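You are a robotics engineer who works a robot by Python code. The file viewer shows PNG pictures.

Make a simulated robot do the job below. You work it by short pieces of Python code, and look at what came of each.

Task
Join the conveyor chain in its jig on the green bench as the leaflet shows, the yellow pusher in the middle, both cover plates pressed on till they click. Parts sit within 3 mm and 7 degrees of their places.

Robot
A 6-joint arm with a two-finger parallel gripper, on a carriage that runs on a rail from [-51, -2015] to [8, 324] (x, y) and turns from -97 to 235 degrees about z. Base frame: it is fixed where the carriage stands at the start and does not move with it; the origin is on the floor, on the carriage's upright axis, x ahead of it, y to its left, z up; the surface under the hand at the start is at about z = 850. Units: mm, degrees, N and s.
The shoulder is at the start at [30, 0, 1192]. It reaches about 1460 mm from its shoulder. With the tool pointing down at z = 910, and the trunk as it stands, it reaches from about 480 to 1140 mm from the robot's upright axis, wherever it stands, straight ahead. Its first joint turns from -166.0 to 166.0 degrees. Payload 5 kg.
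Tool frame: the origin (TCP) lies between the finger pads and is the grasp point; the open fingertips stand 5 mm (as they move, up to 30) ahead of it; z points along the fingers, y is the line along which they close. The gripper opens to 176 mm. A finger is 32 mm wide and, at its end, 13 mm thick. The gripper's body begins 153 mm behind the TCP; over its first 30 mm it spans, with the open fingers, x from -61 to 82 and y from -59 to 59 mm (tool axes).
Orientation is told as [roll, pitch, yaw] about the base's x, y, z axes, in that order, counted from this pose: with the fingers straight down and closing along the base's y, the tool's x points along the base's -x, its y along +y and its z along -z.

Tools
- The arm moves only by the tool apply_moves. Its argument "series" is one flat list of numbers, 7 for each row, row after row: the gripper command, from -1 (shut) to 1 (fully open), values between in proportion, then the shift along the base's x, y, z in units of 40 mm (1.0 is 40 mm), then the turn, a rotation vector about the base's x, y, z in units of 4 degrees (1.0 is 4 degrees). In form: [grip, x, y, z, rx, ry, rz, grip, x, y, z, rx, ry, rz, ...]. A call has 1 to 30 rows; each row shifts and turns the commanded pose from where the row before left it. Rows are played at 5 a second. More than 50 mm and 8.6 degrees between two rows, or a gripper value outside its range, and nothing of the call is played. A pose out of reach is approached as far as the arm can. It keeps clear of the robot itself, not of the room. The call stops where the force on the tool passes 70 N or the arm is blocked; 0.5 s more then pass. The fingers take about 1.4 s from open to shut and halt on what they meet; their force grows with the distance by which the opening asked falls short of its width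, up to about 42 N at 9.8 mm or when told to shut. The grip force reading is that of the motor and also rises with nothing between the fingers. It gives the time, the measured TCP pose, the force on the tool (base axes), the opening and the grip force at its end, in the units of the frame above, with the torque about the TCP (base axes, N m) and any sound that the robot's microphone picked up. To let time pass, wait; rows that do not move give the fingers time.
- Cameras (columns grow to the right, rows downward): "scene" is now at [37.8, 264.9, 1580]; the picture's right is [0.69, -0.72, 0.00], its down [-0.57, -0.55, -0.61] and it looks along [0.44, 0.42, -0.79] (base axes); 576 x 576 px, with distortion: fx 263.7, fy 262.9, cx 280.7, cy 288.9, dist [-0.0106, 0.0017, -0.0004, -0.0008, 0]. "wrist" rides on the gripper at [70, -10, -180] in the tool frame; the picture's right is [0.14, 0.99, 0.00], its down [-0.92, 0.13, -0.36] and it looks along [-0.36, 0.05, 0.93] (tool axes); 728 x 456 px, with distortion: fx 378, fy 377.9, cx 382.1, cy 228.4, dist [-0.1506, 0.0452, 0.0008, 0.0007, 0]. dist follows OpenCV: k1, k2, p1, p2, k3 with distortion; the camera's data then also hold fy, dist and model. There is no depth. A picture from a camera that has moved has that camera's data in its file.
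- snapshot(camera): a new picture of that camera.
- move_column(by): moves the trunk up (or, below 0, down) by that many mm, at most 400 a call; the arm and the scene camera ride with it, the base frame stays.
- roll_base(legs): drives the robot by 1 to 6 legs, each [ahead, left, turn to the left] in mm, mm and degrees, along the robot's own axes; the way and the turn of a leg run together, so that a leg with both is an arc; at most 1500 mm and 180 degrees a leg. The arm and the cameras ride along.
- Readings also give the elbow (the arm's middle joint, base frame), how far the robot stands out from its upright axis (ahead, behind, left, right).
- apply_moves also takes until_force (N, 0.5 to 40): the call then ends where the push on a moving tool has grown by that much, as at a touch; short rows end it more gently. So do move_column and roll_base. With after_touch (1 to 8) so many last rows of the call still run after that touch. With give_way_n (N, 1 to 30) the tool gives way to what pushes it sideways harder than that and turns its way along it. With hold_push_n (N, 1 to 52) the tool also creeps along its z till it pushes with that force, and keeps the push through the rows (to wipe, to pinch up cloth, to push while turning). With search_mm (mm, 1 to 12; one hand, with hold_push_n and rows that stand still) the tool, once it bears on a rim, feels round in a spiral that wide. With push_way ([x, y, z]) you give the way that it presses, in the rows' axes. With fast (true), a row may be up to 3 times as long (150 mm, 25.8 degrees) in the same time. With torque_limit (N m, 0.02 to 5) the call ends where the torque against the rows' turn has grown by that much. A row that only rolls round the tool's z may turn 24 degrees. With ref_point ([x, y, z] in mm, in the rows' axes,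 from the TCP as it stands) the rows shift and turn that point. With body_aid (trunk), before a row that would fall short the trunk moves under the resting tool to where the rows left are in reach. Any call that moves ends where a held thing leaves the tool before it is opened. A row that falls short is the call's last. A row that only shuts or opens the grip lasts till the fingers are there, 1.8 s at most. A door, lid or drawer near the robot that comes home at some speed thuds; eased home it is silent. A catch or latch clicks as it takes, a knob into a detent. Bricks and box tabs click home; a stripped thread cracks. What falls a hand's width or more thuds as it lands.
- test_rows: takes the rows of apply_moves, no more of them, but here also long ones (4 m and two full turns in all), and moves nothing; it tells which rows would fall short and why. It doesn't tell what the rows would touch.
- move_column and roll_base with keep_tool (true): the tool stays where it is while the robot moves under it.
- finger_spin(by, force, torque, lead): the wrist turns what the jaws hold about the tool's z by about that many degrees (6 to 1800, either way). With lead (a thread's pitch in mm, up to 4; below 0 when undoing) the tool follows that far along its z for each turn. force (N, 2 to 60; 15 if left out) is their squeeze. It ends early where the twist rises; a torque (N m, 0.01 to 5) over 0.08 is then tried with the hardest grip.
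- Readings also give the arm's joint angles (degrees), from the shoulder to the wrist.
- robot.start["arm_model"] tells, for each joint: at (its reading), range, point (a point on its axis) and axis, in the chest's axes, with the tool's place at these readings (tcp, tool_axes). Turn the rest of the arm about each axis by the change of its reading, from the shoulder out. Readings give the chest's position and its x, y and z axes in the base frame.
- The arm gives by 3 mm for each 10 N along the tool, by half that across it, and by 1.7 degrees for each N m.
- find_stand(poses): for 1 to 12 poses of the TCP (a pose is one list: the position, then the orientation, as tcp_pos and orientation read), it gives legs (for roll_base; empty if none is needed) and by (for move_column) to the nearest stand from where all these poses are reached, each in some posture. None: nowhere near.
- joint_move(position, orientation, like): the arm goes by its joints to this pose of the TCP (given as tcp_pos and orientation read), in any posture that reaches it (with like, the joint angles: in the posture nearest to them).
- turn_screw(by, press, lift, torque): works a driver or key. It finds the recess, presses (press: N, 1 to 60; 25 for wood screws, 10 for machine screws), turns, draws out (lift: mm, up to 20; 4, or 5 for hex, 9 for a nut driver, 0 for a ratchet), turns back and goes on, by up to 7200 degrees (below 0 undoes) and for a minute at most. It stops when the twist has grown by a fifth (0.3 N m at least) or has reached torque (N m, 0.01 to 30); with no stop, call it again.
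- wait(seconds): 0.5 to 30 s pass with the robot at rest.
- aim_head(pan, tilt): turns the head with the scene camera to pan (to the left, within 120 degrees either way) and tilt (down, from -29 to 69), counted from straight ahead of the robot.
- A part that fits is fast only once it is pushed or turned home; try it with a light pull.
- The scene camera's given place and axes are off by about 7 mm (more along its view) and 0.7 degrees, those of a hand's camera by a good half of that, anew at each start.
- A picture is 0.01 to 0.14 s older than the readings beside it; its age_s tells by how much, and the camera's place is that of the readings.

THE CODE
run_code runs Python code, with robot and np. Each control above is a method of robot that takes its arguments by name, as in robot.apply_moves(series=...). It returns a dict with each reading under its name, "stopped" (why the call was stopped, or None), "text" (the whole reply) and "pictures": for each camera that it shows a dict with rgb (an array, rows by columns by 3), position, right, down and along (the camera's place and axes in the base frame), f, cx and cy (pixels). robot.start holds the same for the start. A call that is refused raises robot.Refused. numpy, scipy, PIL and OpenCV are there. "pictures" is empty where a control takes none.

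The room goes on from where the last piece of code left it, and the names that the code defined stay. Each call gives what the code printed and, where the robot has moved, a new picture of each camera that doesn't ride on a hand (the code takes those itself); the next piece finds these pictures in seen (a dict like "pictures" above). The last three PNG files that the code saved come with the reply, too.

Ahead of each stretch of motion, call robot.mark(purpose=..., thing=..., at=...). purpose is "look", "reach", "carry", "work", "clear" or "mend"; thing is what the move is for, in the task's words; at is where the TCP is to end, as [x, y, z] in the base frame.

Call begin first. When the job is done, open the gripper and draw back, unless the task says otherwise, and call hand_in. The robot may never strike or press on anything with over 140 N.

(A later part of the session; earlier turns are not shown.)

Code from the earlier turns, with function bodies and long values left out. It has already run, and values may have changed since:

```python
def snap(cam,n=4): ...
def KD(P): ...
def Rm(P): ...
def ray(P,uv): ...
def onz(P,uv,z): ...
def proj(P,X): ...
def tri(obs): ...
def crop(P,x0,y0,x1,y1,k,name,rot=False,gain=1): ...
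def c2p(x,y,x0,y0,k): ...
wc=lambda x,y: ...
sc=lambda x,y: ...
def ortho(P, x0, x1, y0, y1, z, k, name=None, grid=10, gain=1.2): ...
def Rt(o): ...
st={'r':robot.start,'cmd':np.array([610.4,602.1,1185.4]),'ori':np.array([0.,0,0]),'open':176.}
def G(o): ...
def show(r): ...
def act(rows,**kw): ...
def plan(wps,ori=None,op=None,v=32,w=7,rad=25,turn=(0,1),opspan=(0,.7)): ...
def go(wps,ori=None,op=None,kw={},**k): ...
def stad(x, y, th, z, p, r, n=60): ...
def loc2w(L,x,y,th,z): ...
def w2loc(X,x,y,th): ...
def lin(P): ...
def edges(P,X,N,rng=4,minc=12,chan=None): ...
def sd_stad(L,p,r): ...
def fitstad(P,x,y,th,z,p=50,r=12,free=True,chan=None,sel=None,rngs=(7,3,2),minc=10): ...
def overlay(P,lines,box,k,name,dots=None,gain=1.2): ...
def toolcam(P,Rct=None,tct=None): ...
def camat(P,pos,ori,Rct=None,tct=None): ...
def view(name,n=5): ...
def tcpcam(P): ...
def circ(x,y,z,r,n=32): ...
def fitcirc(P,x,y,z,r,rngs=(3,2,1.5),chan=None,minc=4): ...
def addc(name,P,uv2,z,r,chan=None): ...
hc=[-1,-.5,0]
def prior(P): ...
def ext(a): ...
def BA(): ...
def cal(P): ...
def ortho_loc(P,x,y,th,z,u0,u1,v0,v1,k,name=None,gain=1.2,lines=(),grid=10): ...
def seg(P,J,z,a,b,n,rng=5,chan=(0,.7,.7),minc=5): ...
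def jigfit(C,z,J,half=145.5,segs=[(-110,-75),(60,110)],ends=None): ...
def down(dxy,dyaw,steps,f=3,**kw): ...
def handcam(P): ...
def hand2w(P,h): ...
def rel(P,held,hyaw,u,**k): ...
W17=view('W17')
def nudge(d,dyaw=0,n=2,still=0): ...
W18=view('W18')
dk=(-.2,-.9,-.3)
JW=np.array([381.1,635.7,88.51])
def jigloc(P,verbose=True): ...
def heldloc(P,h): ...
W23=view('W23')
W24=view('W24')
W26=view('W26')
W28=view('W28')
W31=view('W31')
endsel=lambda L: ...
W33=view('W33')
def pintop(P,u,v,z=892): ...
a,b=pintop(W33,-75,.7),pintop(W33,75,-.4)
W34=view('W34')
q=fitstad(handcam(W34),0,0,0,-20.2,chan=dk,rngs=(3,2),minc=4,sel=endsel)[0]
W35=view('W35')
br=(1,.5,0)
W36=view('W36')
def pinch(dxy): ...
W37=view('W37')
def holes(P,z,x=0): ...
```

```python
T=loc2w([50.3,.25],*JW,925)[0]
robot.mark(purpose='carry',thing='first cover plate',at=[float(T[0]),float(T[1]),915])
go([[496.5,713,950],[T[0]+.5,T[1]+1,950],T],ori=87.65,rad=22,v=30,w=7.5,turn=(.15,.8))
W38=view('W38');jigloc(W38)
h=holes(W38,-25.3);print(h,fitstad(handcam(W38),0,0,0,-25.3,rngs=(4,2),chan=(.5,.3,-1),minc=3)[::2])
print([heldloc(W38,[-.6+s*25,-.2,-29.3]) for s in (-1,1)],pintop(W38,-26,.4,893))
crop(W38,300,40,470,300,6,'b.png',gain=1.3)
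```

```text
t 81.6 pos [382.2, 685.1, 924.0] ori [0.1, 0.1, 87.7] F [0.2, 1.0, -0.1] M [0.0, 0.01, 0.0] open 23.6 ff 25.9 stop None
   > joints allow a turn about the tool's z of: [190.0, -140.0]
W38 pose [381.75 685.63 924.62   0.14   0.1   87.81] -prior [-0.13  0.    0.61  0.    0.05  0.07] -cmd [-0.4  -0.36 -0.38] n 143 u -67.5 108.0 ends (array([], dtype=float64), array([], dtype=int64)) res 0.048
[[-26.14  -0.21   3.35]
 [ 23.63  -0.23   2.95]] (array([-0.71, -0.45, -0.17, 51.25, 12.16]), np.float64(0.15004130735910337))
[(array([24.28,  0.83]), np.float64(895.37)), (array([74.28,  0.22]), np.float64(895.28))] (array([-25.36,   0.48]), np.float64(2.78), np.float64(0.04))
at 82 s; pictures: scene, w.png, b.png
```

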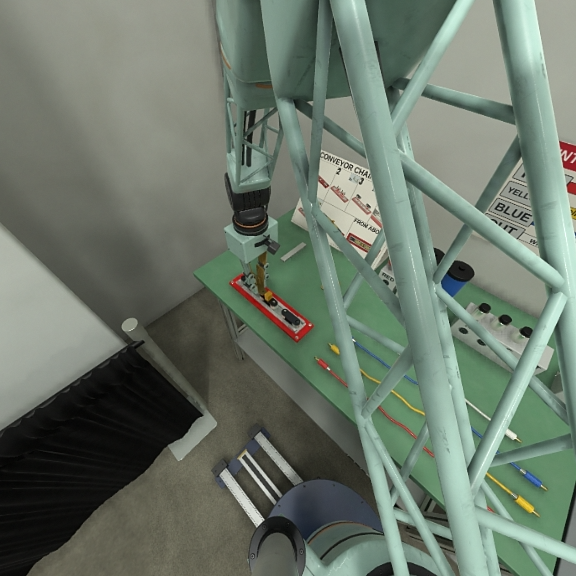

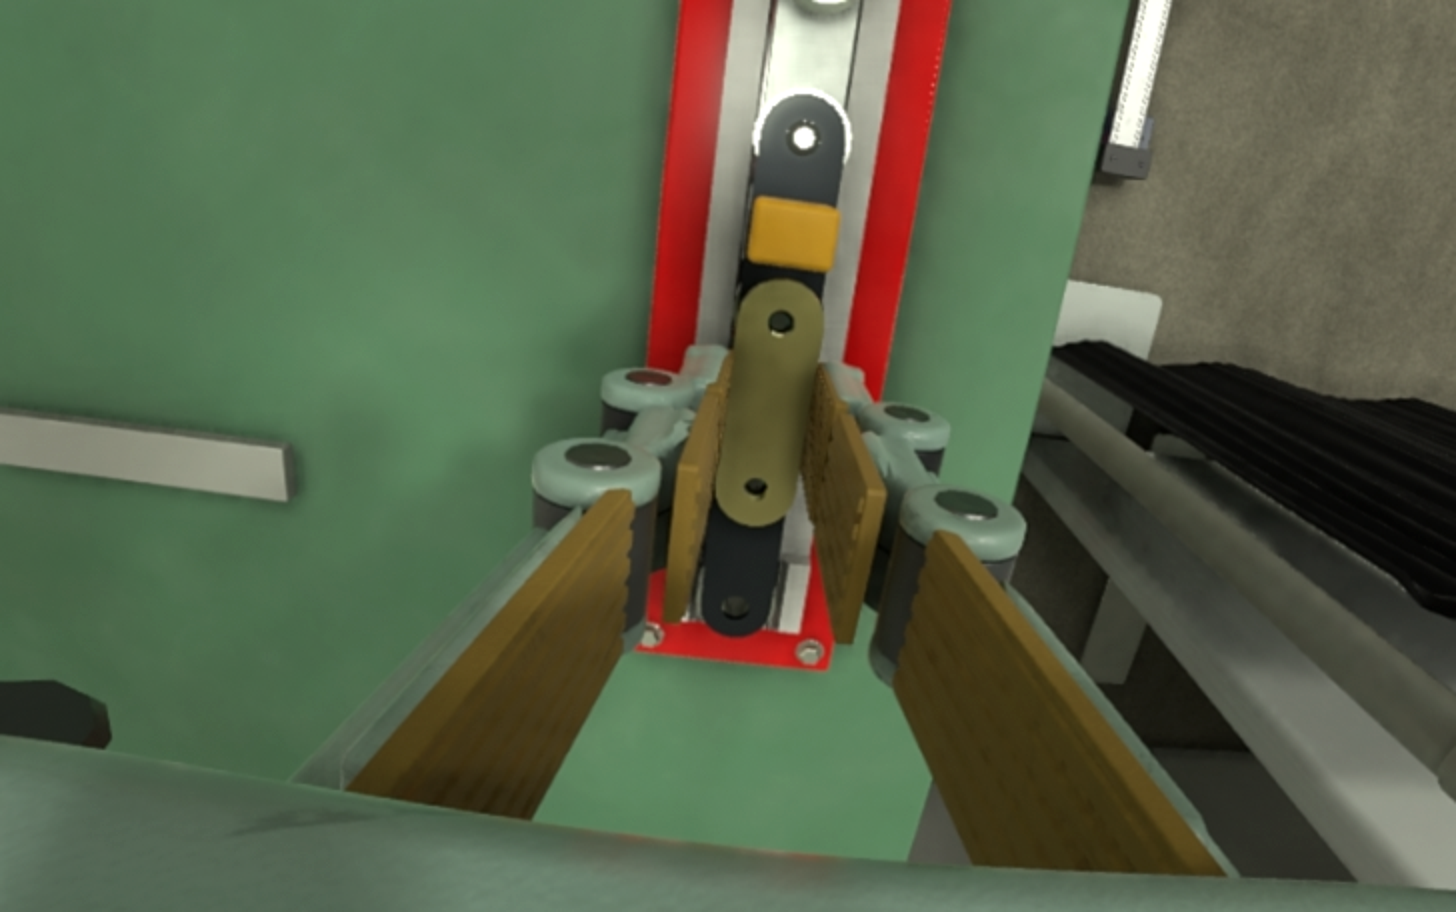

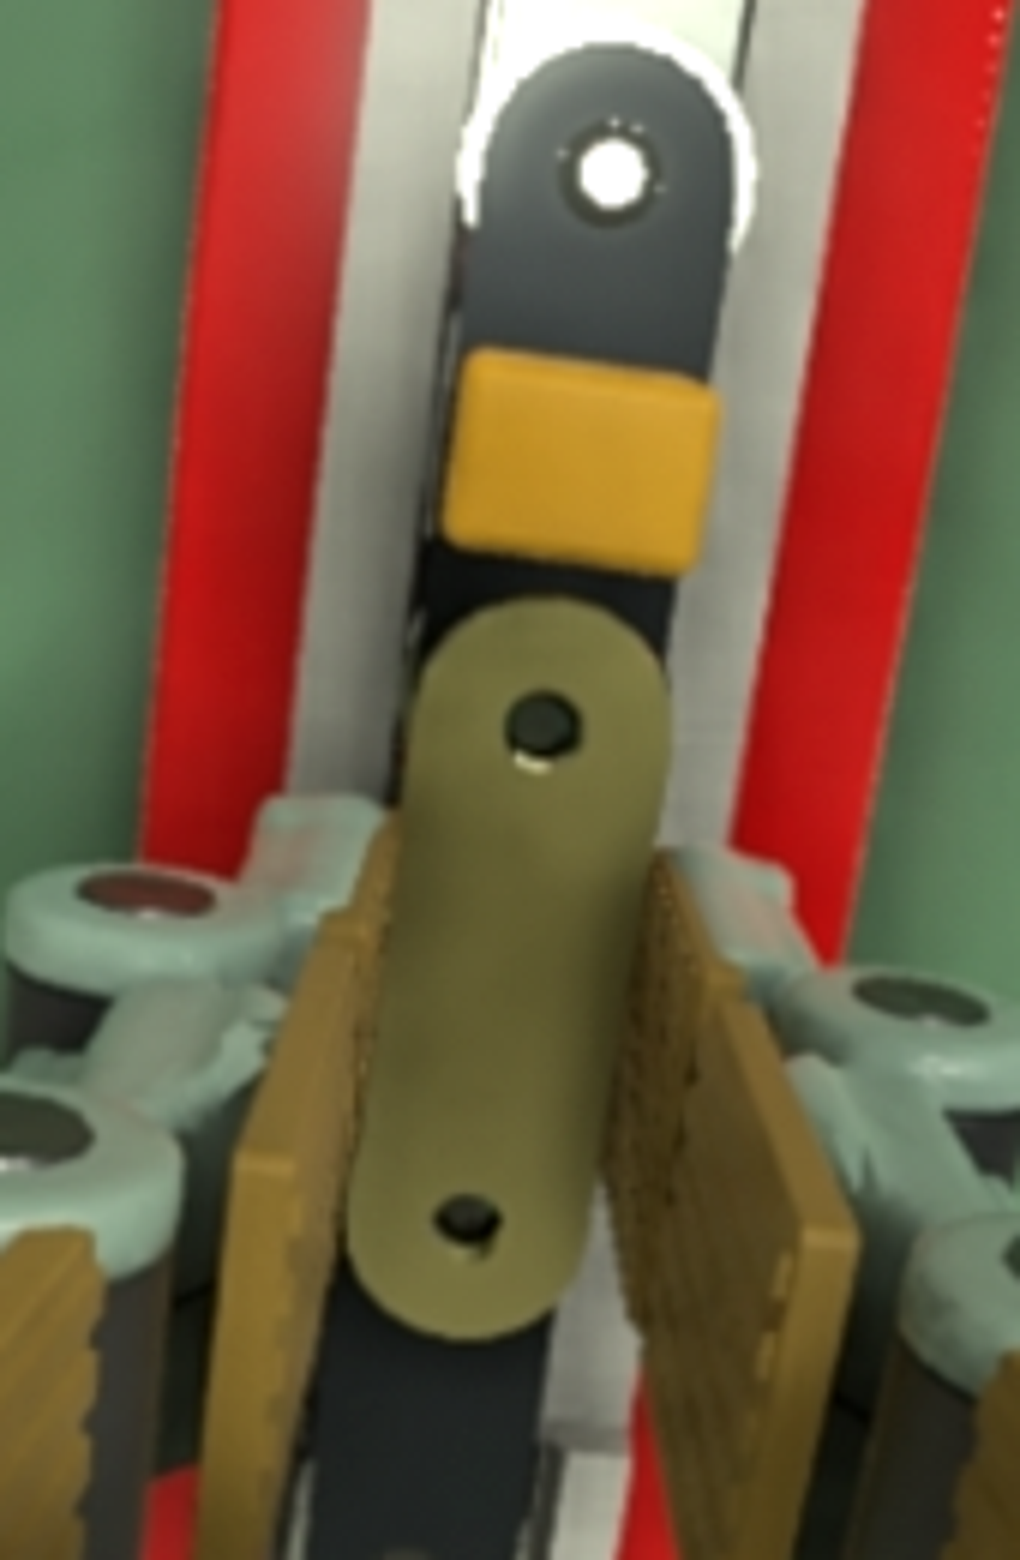

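```python
nudge([.35,.6,-1],-.1,2)
W39=view('W39');jigloc(W39)
print([heldloc(W39,[-.6+s*25,-.2,-29.3]) for s in (-1,1)],pintop(W39,-26,.4,893))
crop(W39,345,125,425,275,10,'b.png',gain=2)
```

```text
t 82.2 pos [382.1, 686.3, 923.5] ori [0.1, 0.2, 87.7] F [-0.1, -0.2, -0.9] M [-0.03, -0.02, 0.01] open 23.6 ff 26.4 stop None
   > joints allow a turn about the tool's z of: [190.0, -140.0]
W39 pose [381.63 686.46 923.67   0.1    0.15  87.79] -prior [ 0.1  -0.    0.57 -0.    0.05  0.06] -cmd [-0.88 -0.13 -0.33] n 141 u -67.5 40.5 ends (array([], dtype=float64), array([], dtype=int64)) res 0.043
[(array([25.08,  0.96]), np.float64(894.44)), (array([75.07,  0.34]), np.float64(894.31))] (array([-25.86,   0.47]), np.float64(2.76), np.float64(0.03))
at 82 s; pictures: scene, w.png, b.png
```

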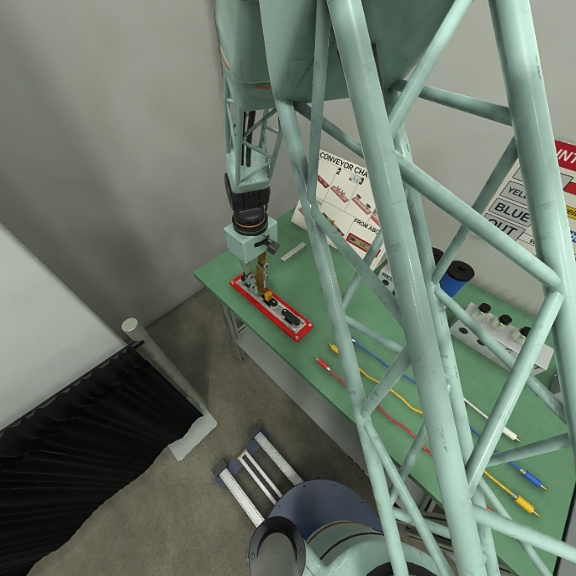

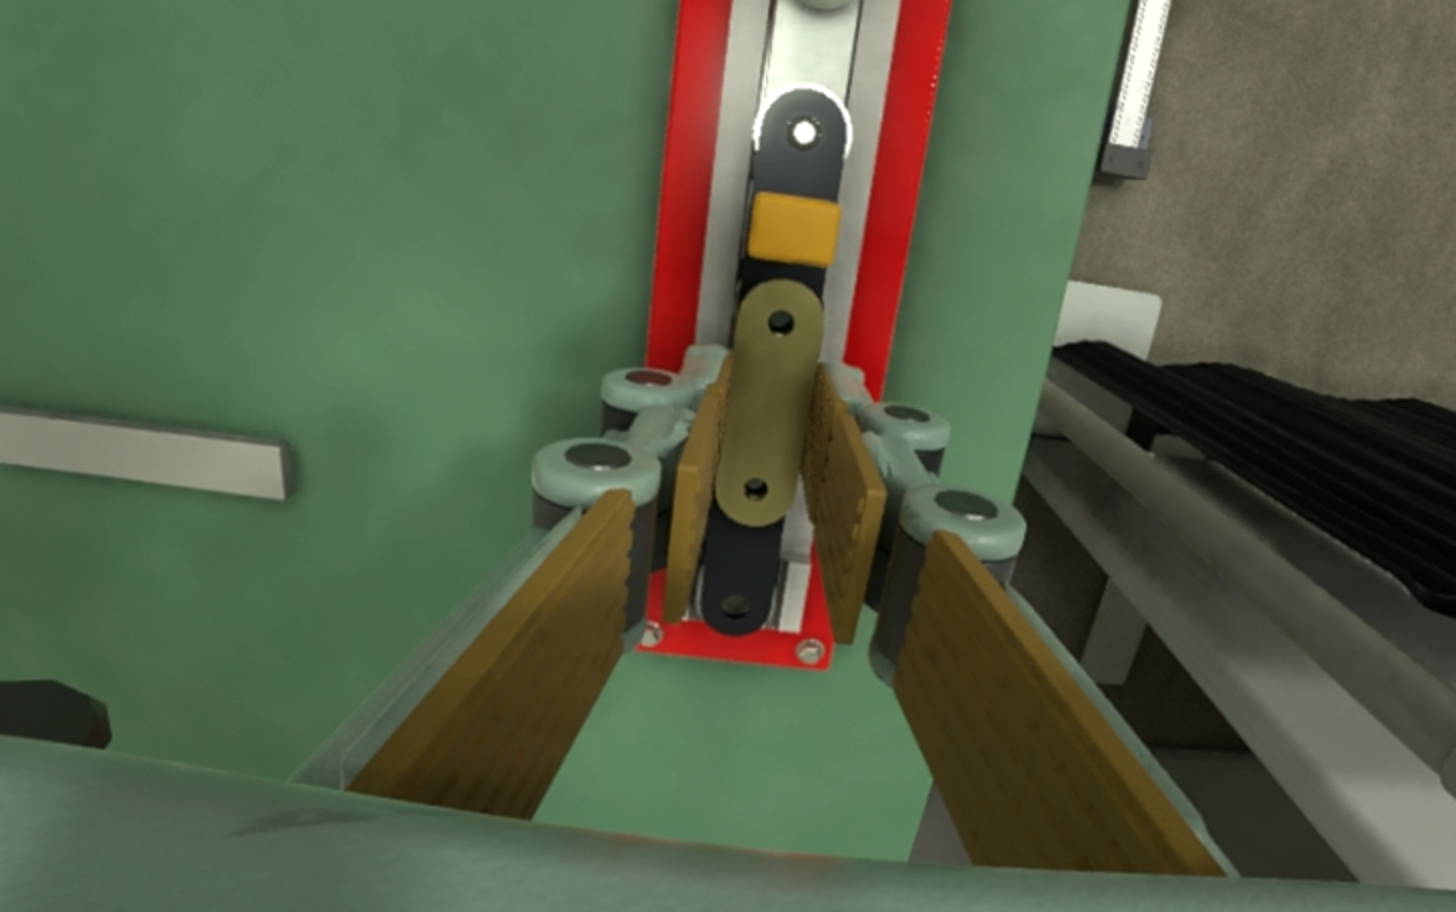

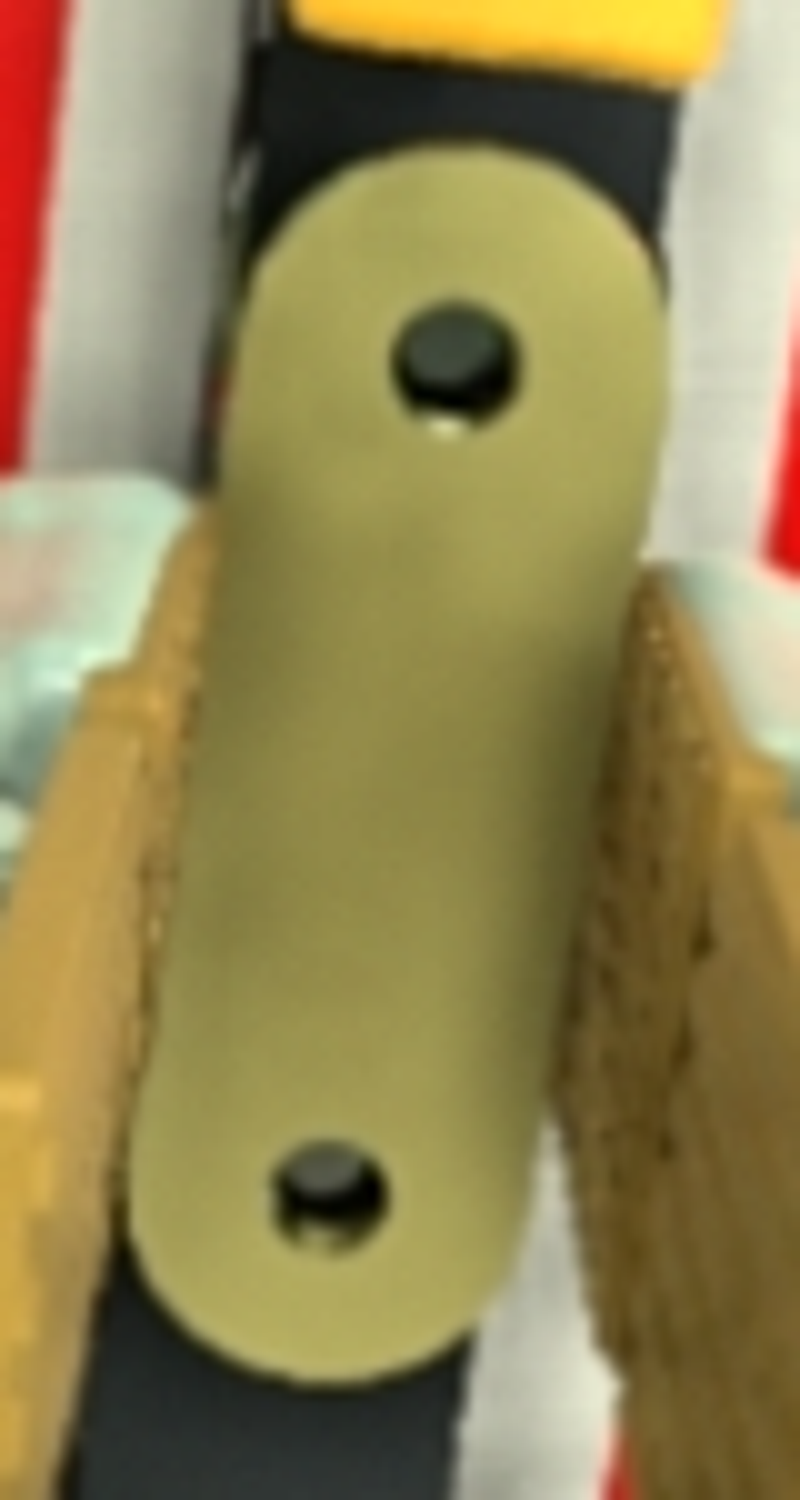

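```python
down([.25,-.15],-.05,[.4,.5,.6,.8]+[1]*10,f=4)
W40=view('W40');jigloc(W40)
print([heldloc(W40,[-.6+s*25,-.2,-29.3]) for s in (-1,1)],pintop(W40,-26,.4,893))
crop(W40,345,125,425,275,10,'b.png',gain=1.8)
```

```text
t 85.0 pos [382.0, 685.6, 915.7] ori [0.1, 0.2, 87.7] F [0.2, -1.3, -2.4] M [-0.04, 0.03, 0.02] open 23.6 ff 26.2 stop stopped in row 12: the force on the tool changed by as much as was asked; the commanded pose now lies on the row's line, as far along as the tool got
   > joints allow a turn about the tool's z of: [190.0, -140.0]
   > heard: snap
   > stopped in row 12: the force on the tool changed by as much as was asked; the commanded pose now lies on the row's line, as far along as the tool got
W40 pose [382.38 686.94 915.49   0.07   0.2   87.82] -prior [ 0.41 -0.01  0.05 -0.    0.04  0.04] -cmd [-0.38  0.5   0.07] n 137 u -64.5 40.5 ends (array([], dtype=float64), array([], dtype=int64)) res 0.041
[(array([25.56,  0.2 ]), np.float64(886.28)), (array([75.55, -0.41]), np.float64(886.11))] (array([-25.  ,   0.44]), np.float64(2.76), np.float64(0.04))
at 85 s; pictures: scene, w.png, b.png
```

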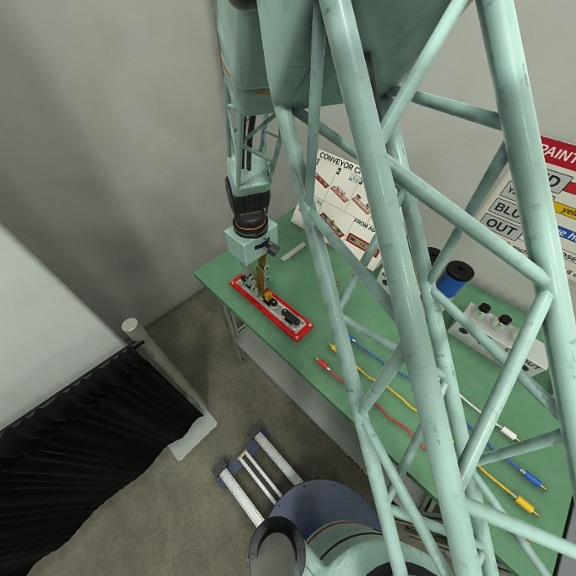

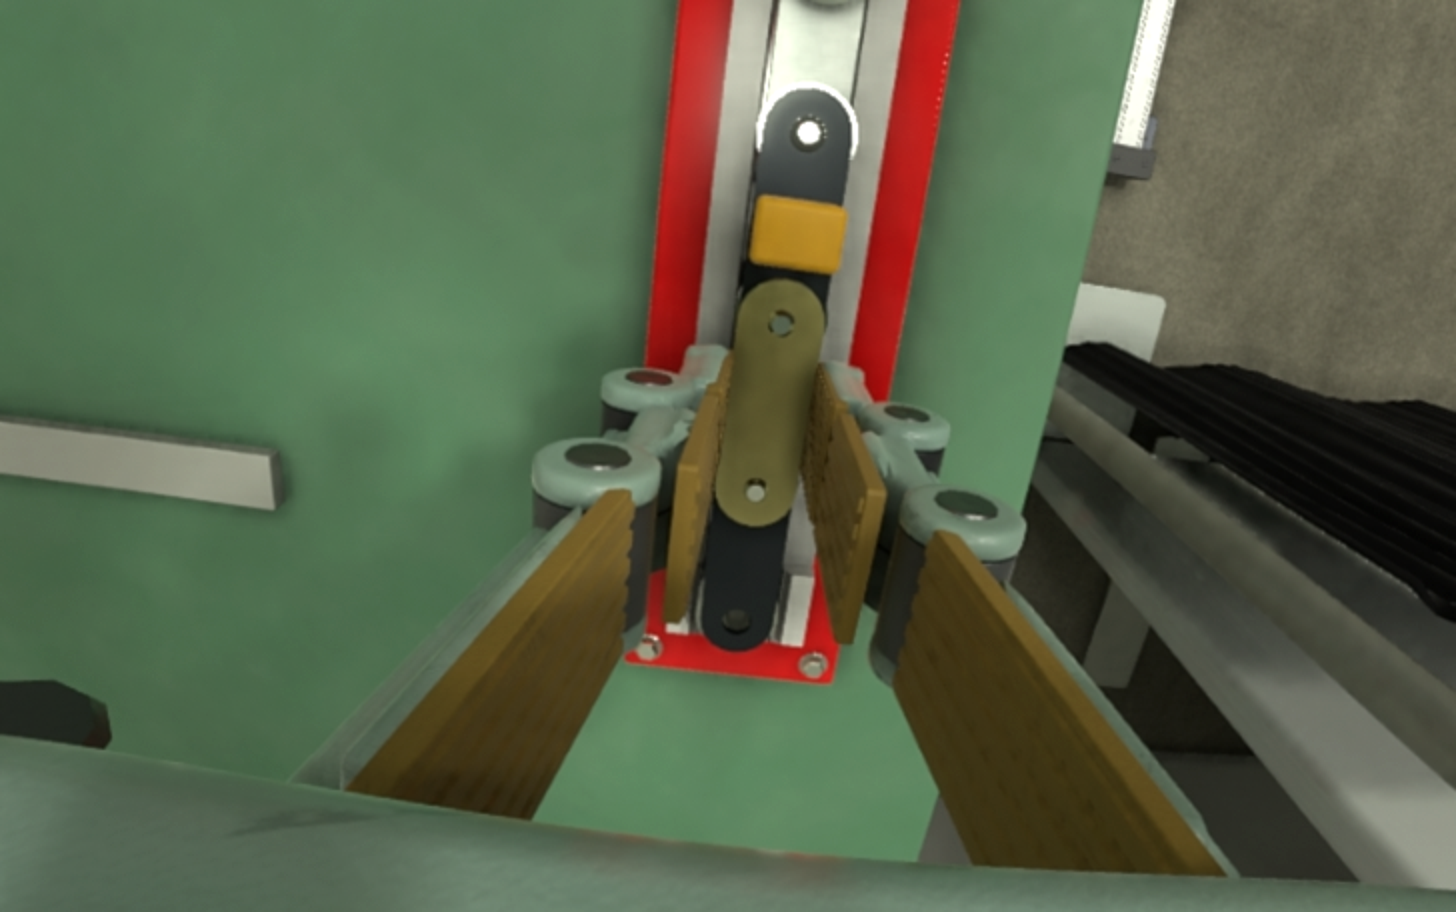

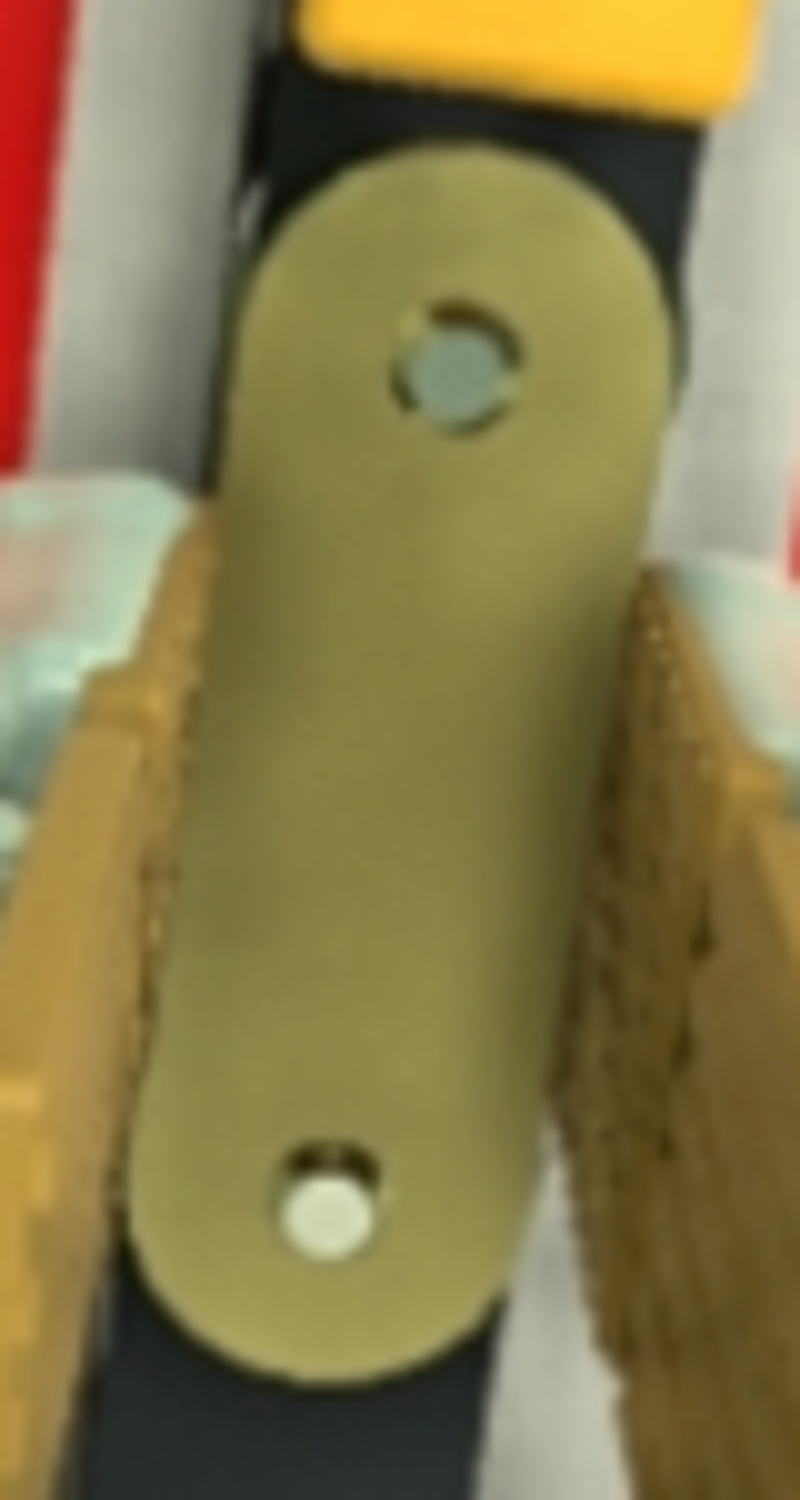

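```python
robot.mark(purpose='work',thing='first cover plate',at=[382.4,686.4,915])
nudge([0,0,-6],0,4,2)
W41=view('W41');jigloc(W41)
print([heldloc(W41,[-.6+s*25,-.2,-29.3]) for s in (-1,1)],pintop(W41,-26,.4,893))
for P in (W39,W40,W41):print(fitstad(handcam(P),-.6,-.2,0,-25.3,rngs=(2,2),chan=(.7,.7,0),minc=3,sel=lambda L:np.abs(L[:,0])>31)[::2])
crop(W41,345,125,425,275,10,'b.png',gain=1.8)
```

```text
t 86.3 pos [382.0, 685.7, 915.6] ori [0.0, 0.2, 87.7] F [0.5, -3.7, 12.4] M [-0.14, -0.05, 0.02] open 23.6 ff 26.0 stop None
   > mean force: [0.71, -3.49, 12.68]
   > joints allow a turn about the tool's z of: [190.0, -140.0]
W41 pose [382.29 687.01 915.4   -0.02   0.21  87.8 ] -prior [ 0.33 -0.01  1.52 -0.    0.04  0.03] -cmd [-0.47  0.57  5.98] n 137 u -64.5 40.5 ends (array([], dtype=float64), array([], dtype=int64)) res 0.042
[(array([25.62,  0.25]), np.float64(886.2)), (array([75.61, -0.37]), np.float64(886.01))] (array([-24.97,   0.42]), np.float64(2.73), np.float64(0.04))
(array([-0.66, -0.26, -0.04, 50.38, 12.08]), np.float64(0.076713237864249))
(array([-0.65, -0.22, -0.07, 50.3 , 12.11]), np.float64(0.04834180396888943))
(array([-0.65, -0.22, -0.05, 50.26, 12.12]), np.float64(0.050449001440646235))
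at 86 s; pictures: scene, w.png, b.png
```

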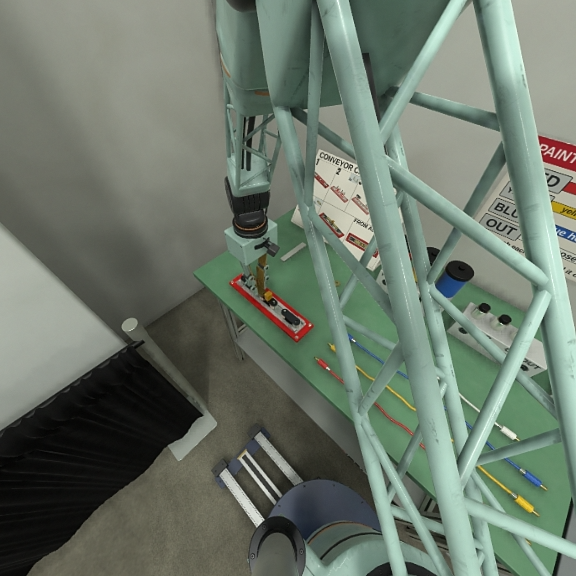

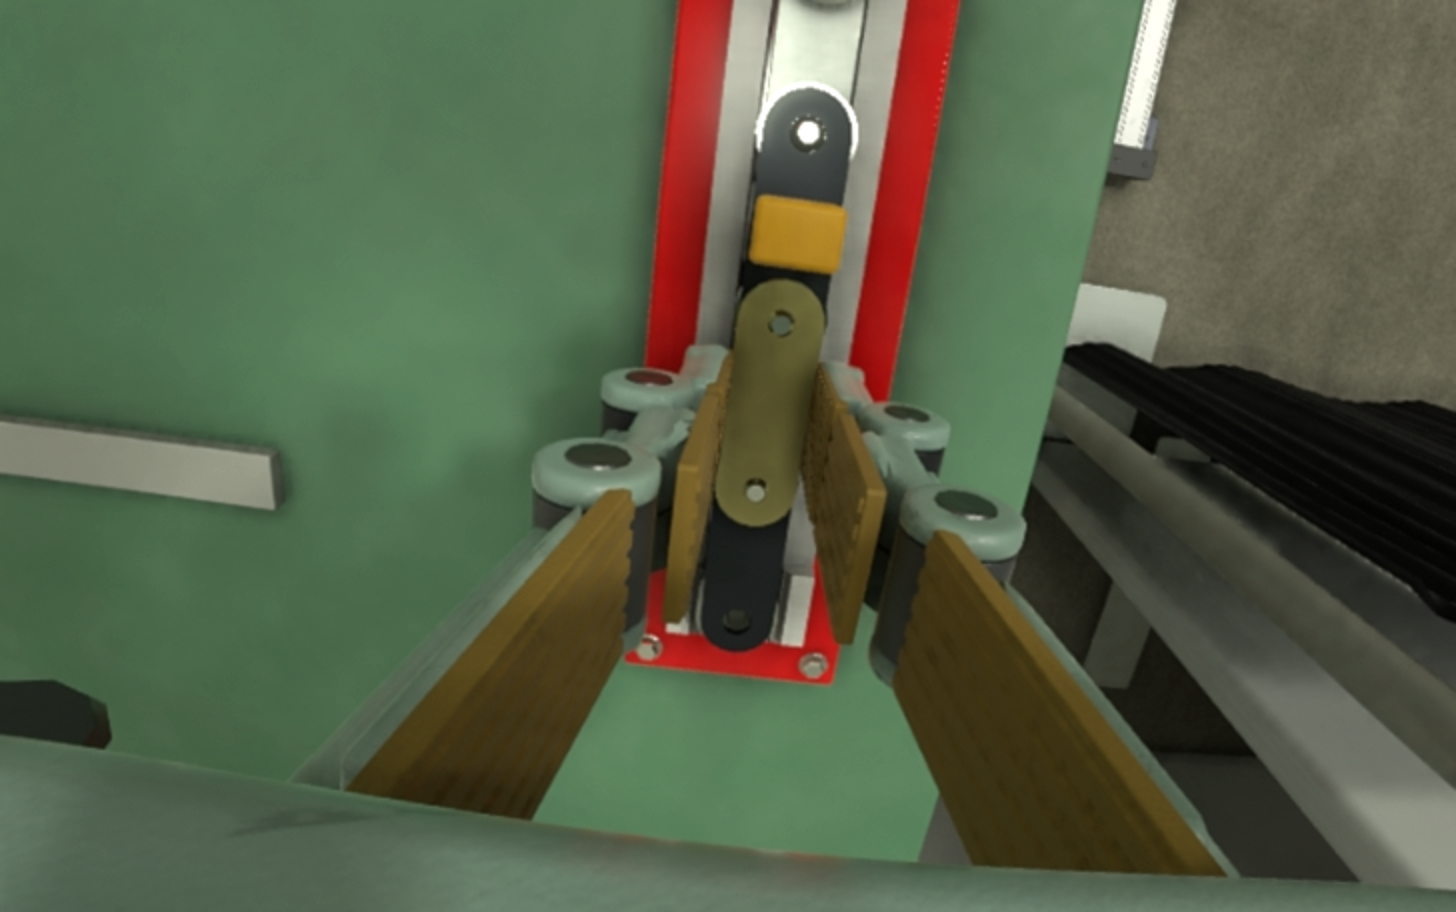

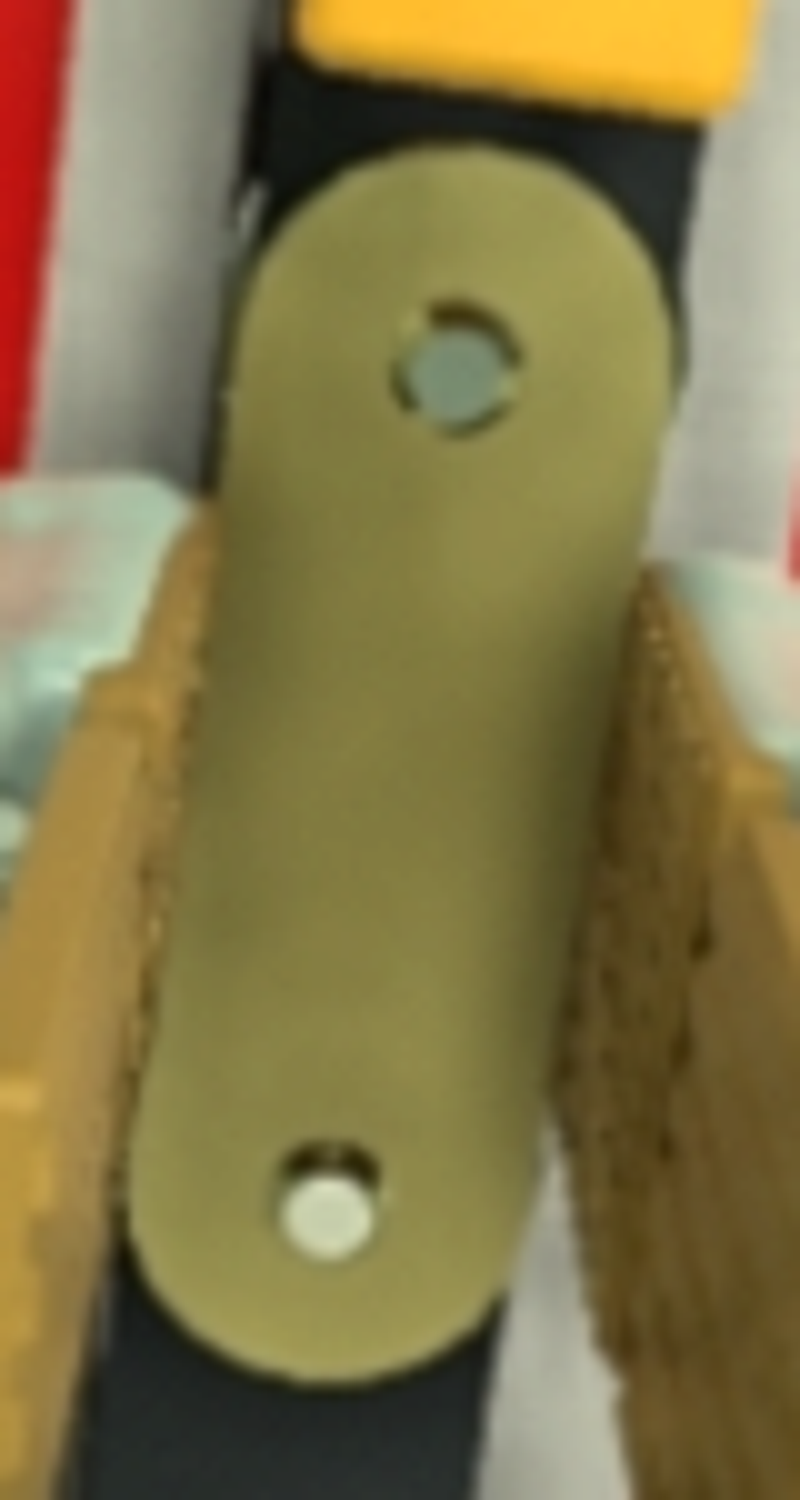

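```python
nudge([0,0,7],0,4,3)
W42=view('W42');jigloc(W42)
print([heldloc(W42,[-.6+s*25,-.2,-29.3]) for s in (-1,1)],pintop(W42,-26,.4,893))
for P in (W41,W42):print(fitstad(handcam(P),-.6,-.2,0,-25.3,rngs=(2,2),chan=(.7,.7,0),minc=3,sel=lambda L:np.abs(L[:,0])>31)[::2],fitcirc(handcam(P),25.3,-.2,-25.3,2.8,chan=(.3,.3,1))[0])
crop(W42,345,125,425,275,10,'b.png',gain=1.8)
```

```text
t 87.8 pos [383.9, 686.4, 917.6] ori [0.1, 0.1, 87.7] F [-1.0, -0.3, -3.9] M [0.01, 0.05, 0.01] open 23.6 ff 26.2 stop None
   > mean force: [-0.34, -0.09, -3.97]
   > joints allow a turn about the tool's z of: [190.0, -140.0]
W42 pose [382.51 686.32 916.29   0.11   0.06  87.82] -prior [-0.09  0.   -0.3  -0.    0.03  0.07] -cmd [-0.25 -0.12 -0.13] n 136 u -66.0 39.0 ends (array([], dtype=float64), array([], dtype=int64)) res 0.045
[(array([25.01,  0.07]), np.float64(887.02)), (array([75.01, -0.53]), np.float64(886.97))] (array([-25.65,   0.57]), np.float64(2.71), np.float64(0.04))
(array([-0.65, -0.22, -0.05, 50.26, 12.12]), np.float64(0.050449001440646235)) [25.69 -0.1   2.58]
(array([-0.63, -0.23, -0.02, 50.16, 12.15]), np.float64(0.039638904609356373)) [25.69 -0.11  2.58]
at 88 s; pictures: scene, w.png, b.png
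```

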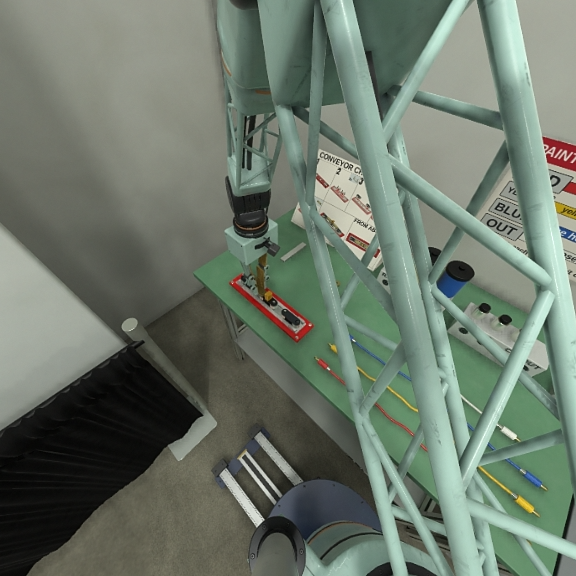

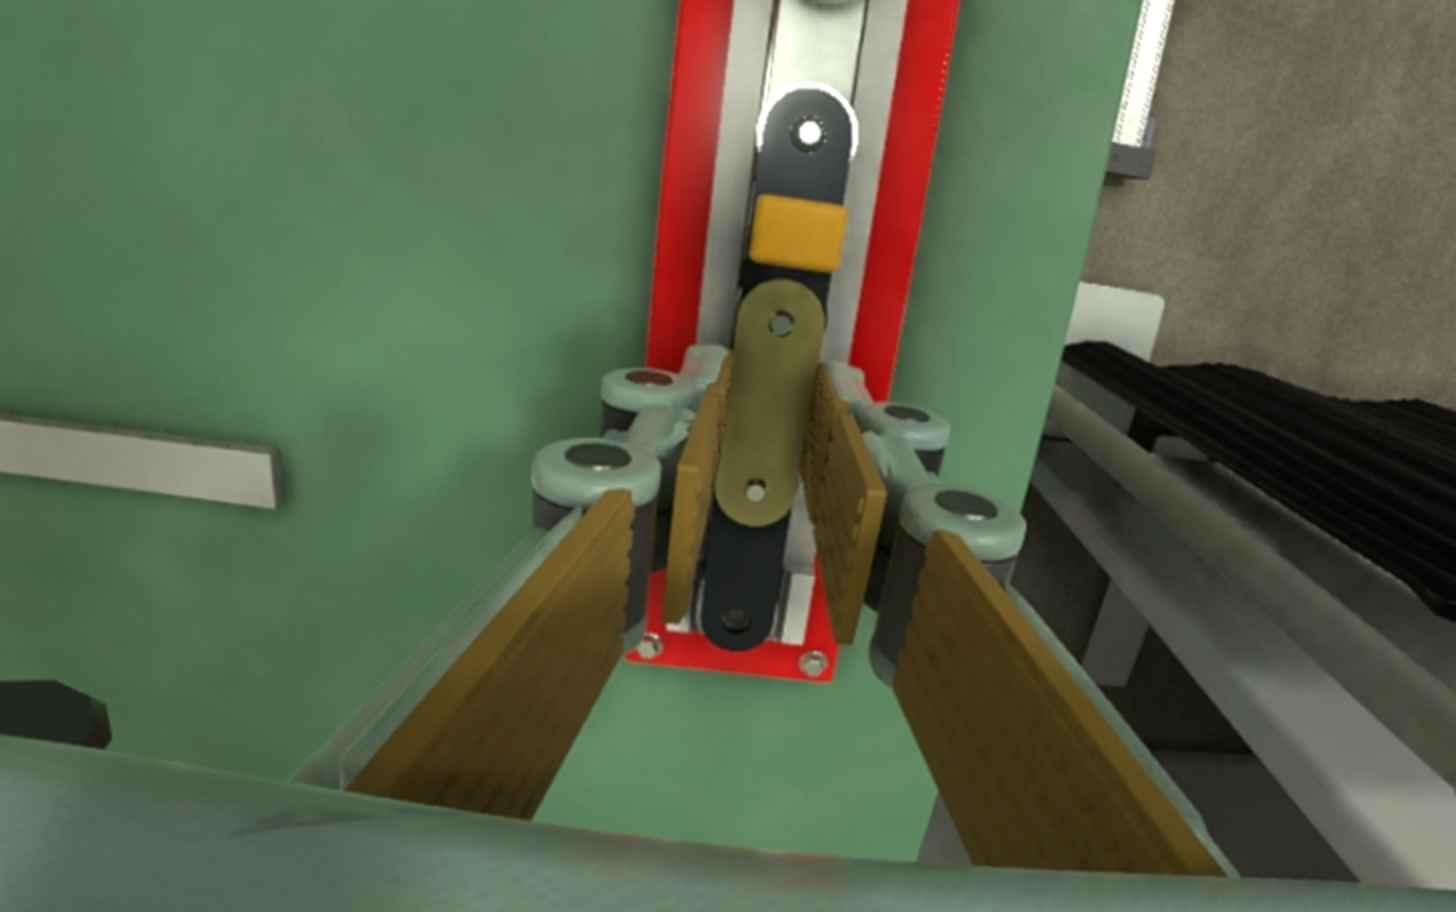

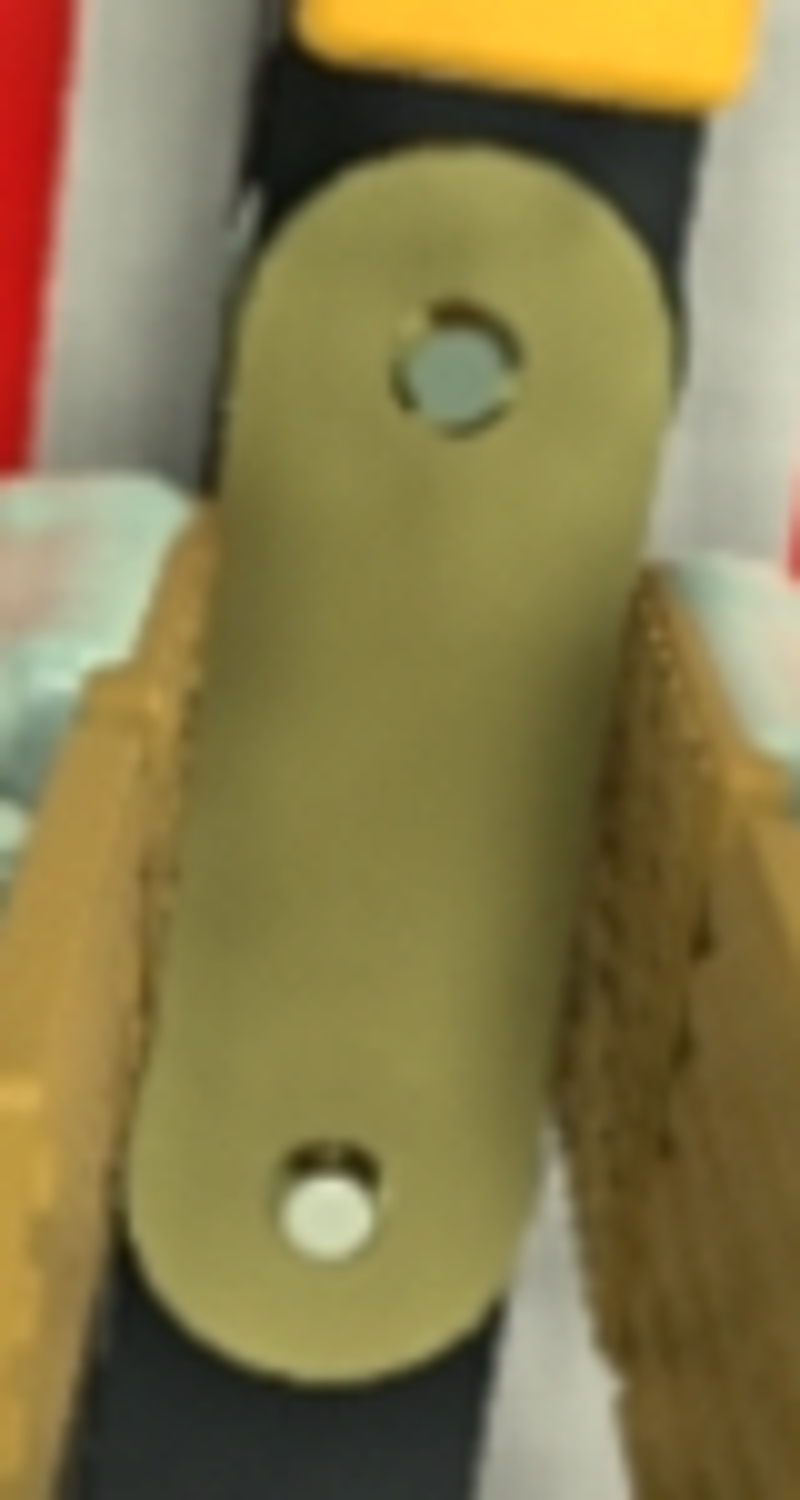

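```python
robot.mark(purpose='clear',thing='first cover plate',at=[382.5,686,960])
act([[G(17),0,0,-1.1/40,0,0,0],[G(17),0,0,-1.1/40,0,0,0],[G(38),0,0,0,0,0,0]]);st['open']=38;st['cmd'][2]-=2.2
W43=view('W43');jigloc(W43);print([pintop(W43,u,0,893) for u in (-25.5,75)])
robot.mark(purpose='reach',thing='second cover plate',at=[588.7,531.7,878])
go([[383.5,686,962],[587,533,962],[588.7,531.7,890]],ori=153.15,op=38,rad=22,v=36,w=7.5,turn=(.15,.85))
W44=view('W44');print(prior(W44))
for z in (852.3,853.3):print(fitstad(cal(W44),588.7,531.7,153.1,z,rngs=(6,2),chan=br)[::2])
```

```text
t 88.7 pos [383.2, 685.6, 915.2] ori [0.2, 0.1, 87.3] F [0.5, -0.5, 1.7] M [0.01, -0.02, 0.03] open 37.8 ff 0.1 stop None
   > joints allow a turn about the tool's z of: [190.0, -140.0]
W43 pose [382.53 686.2  914.91   0.12   0.11  87.31] -prior [-0.46  0.01  0.57  0.    0.04  0.01] -cmd [-0.23 -0.24  0.68] n 157 u -64.5 108.0 ends (array([], dtype=float64), array([], dtype=int64)) res 0.033
[(array([-25.82,   0.5 ]), np.float64(2.77), np.float64(0.06)), (array([75.  , -0.49]), np.float64(2.55), np.float64(0.03))]
t 92.1 pos [587.7, 529.4, 892.5] ori [0.1, 0.0, 153.2] F [-0.3, -0.9, 0.9] M [0.02, -0.01, 0.0] open 37.8 ff 0.1 stop None
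   > joints allow a turn about the tool's z of: [280.0, -60.0]
[587.6  530.31 891.49   0.05  -0.01 153.17]
(array([588.55, 532.05, 153.16,  49.91,  12.18]), np.float64(0.04760913828988844))
(array([588.82, 531.95, 153.16,  49.68,  12.12]), np.float64(0.04785304777272348))
at 92 s; pictures: scene, w.png
```

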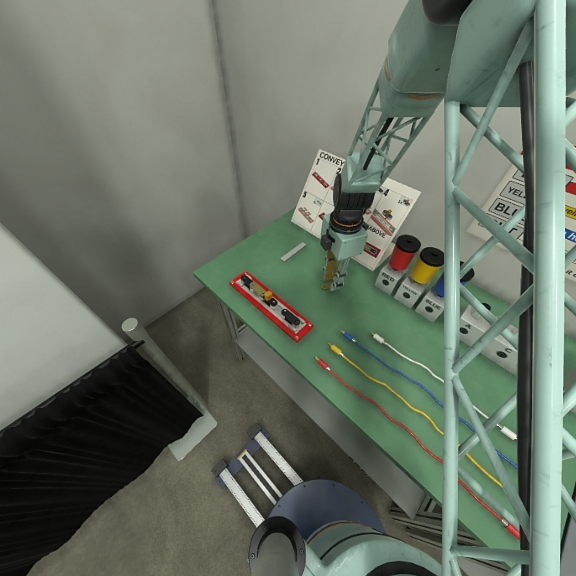

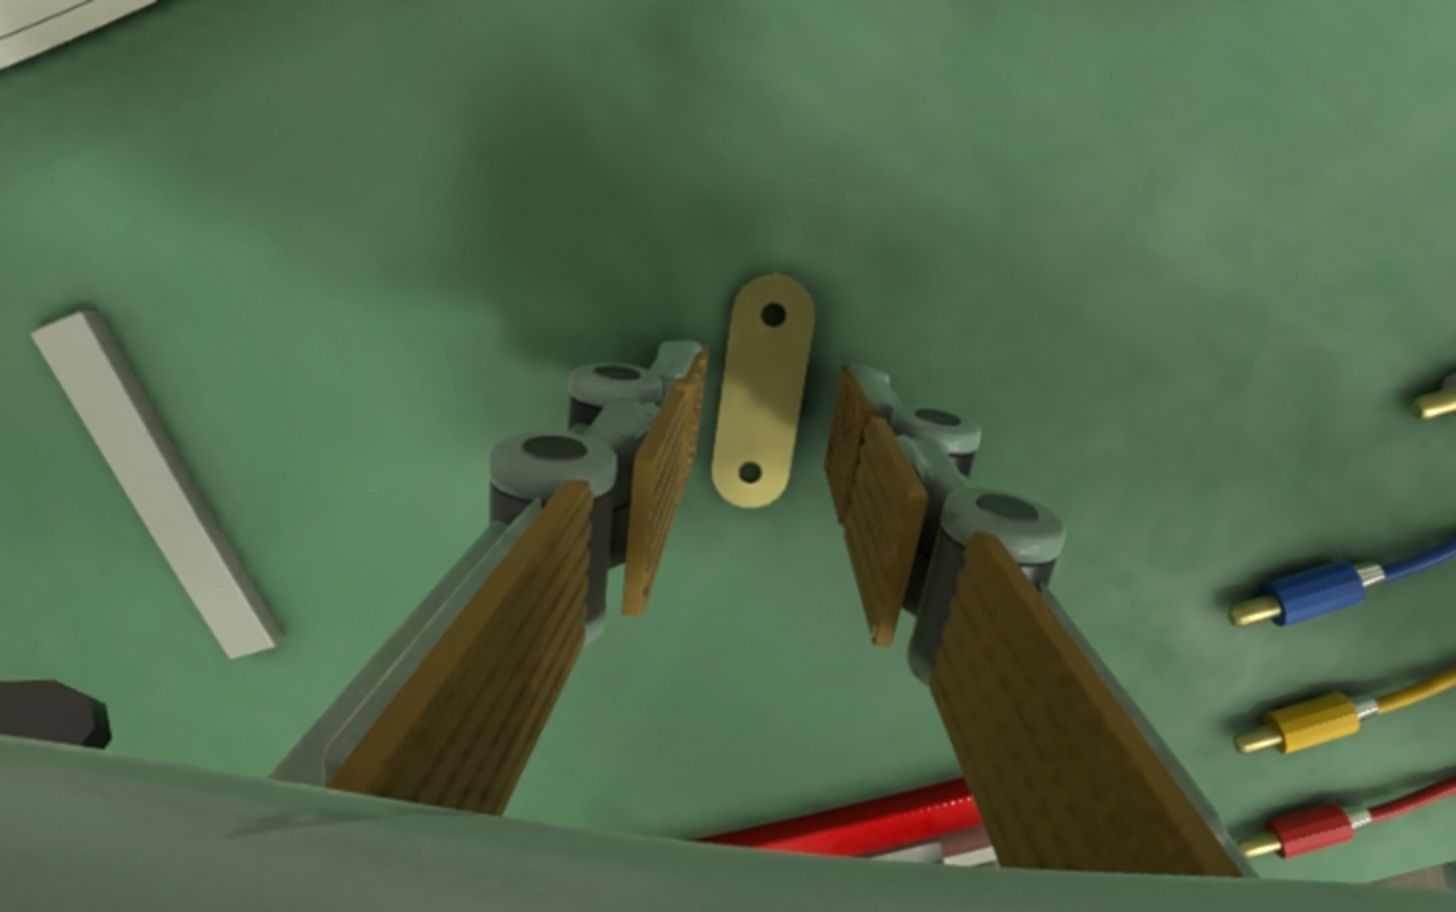

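```python
st['cmd']+=[-.4,-.4,1.1]
pinch([.4,.7])
W45=view('W45');print(prior(W45))
print(fitstad(handcam(W45),0,0,0,-25.3,rngs=(4,2),chan=br,sel=lambda L:np.abs(L[:,0])>22,minc=4)[::2],holes(W45,-25.3).ravel())
```

```text
t 93.6 pos [588.3, 531.9, 879.5] ori [0.1, -0.1, 153.2] F [-0.5, 0.2, 2.2] M [0.01, 0.07, 0.0] open 33.4 ff 0.0 stop None
   > mean force: [-0.76, -0.23, 3.18]
   > joints allow a turn about the tool's z of: [280.0, -60.0]
t 94.6 pos [588.4, 531.8, 879.0] ori [0.1, -0.1, 153.2] F [-0.6, -0.3, 2.7] M [-0.04, 0.0, -0.02] open 24.3 ff 27.0 stop None
   > mean force: [-0.23, -0.21, 2.54]
   > joints allow a turn about the tool's z of: [280.0, -60.0]
[588.14 531.94 878.41   0.01  -0.09 153.18]
(array([ 0.07, -0.17,  0.02, 49.92, 12.07]), np.float64(0.04486612323141337)) [-25.12  -0.2    3.58  25.04  -0.24   3.54]
at 95 s; pictures: scene, w.png
```

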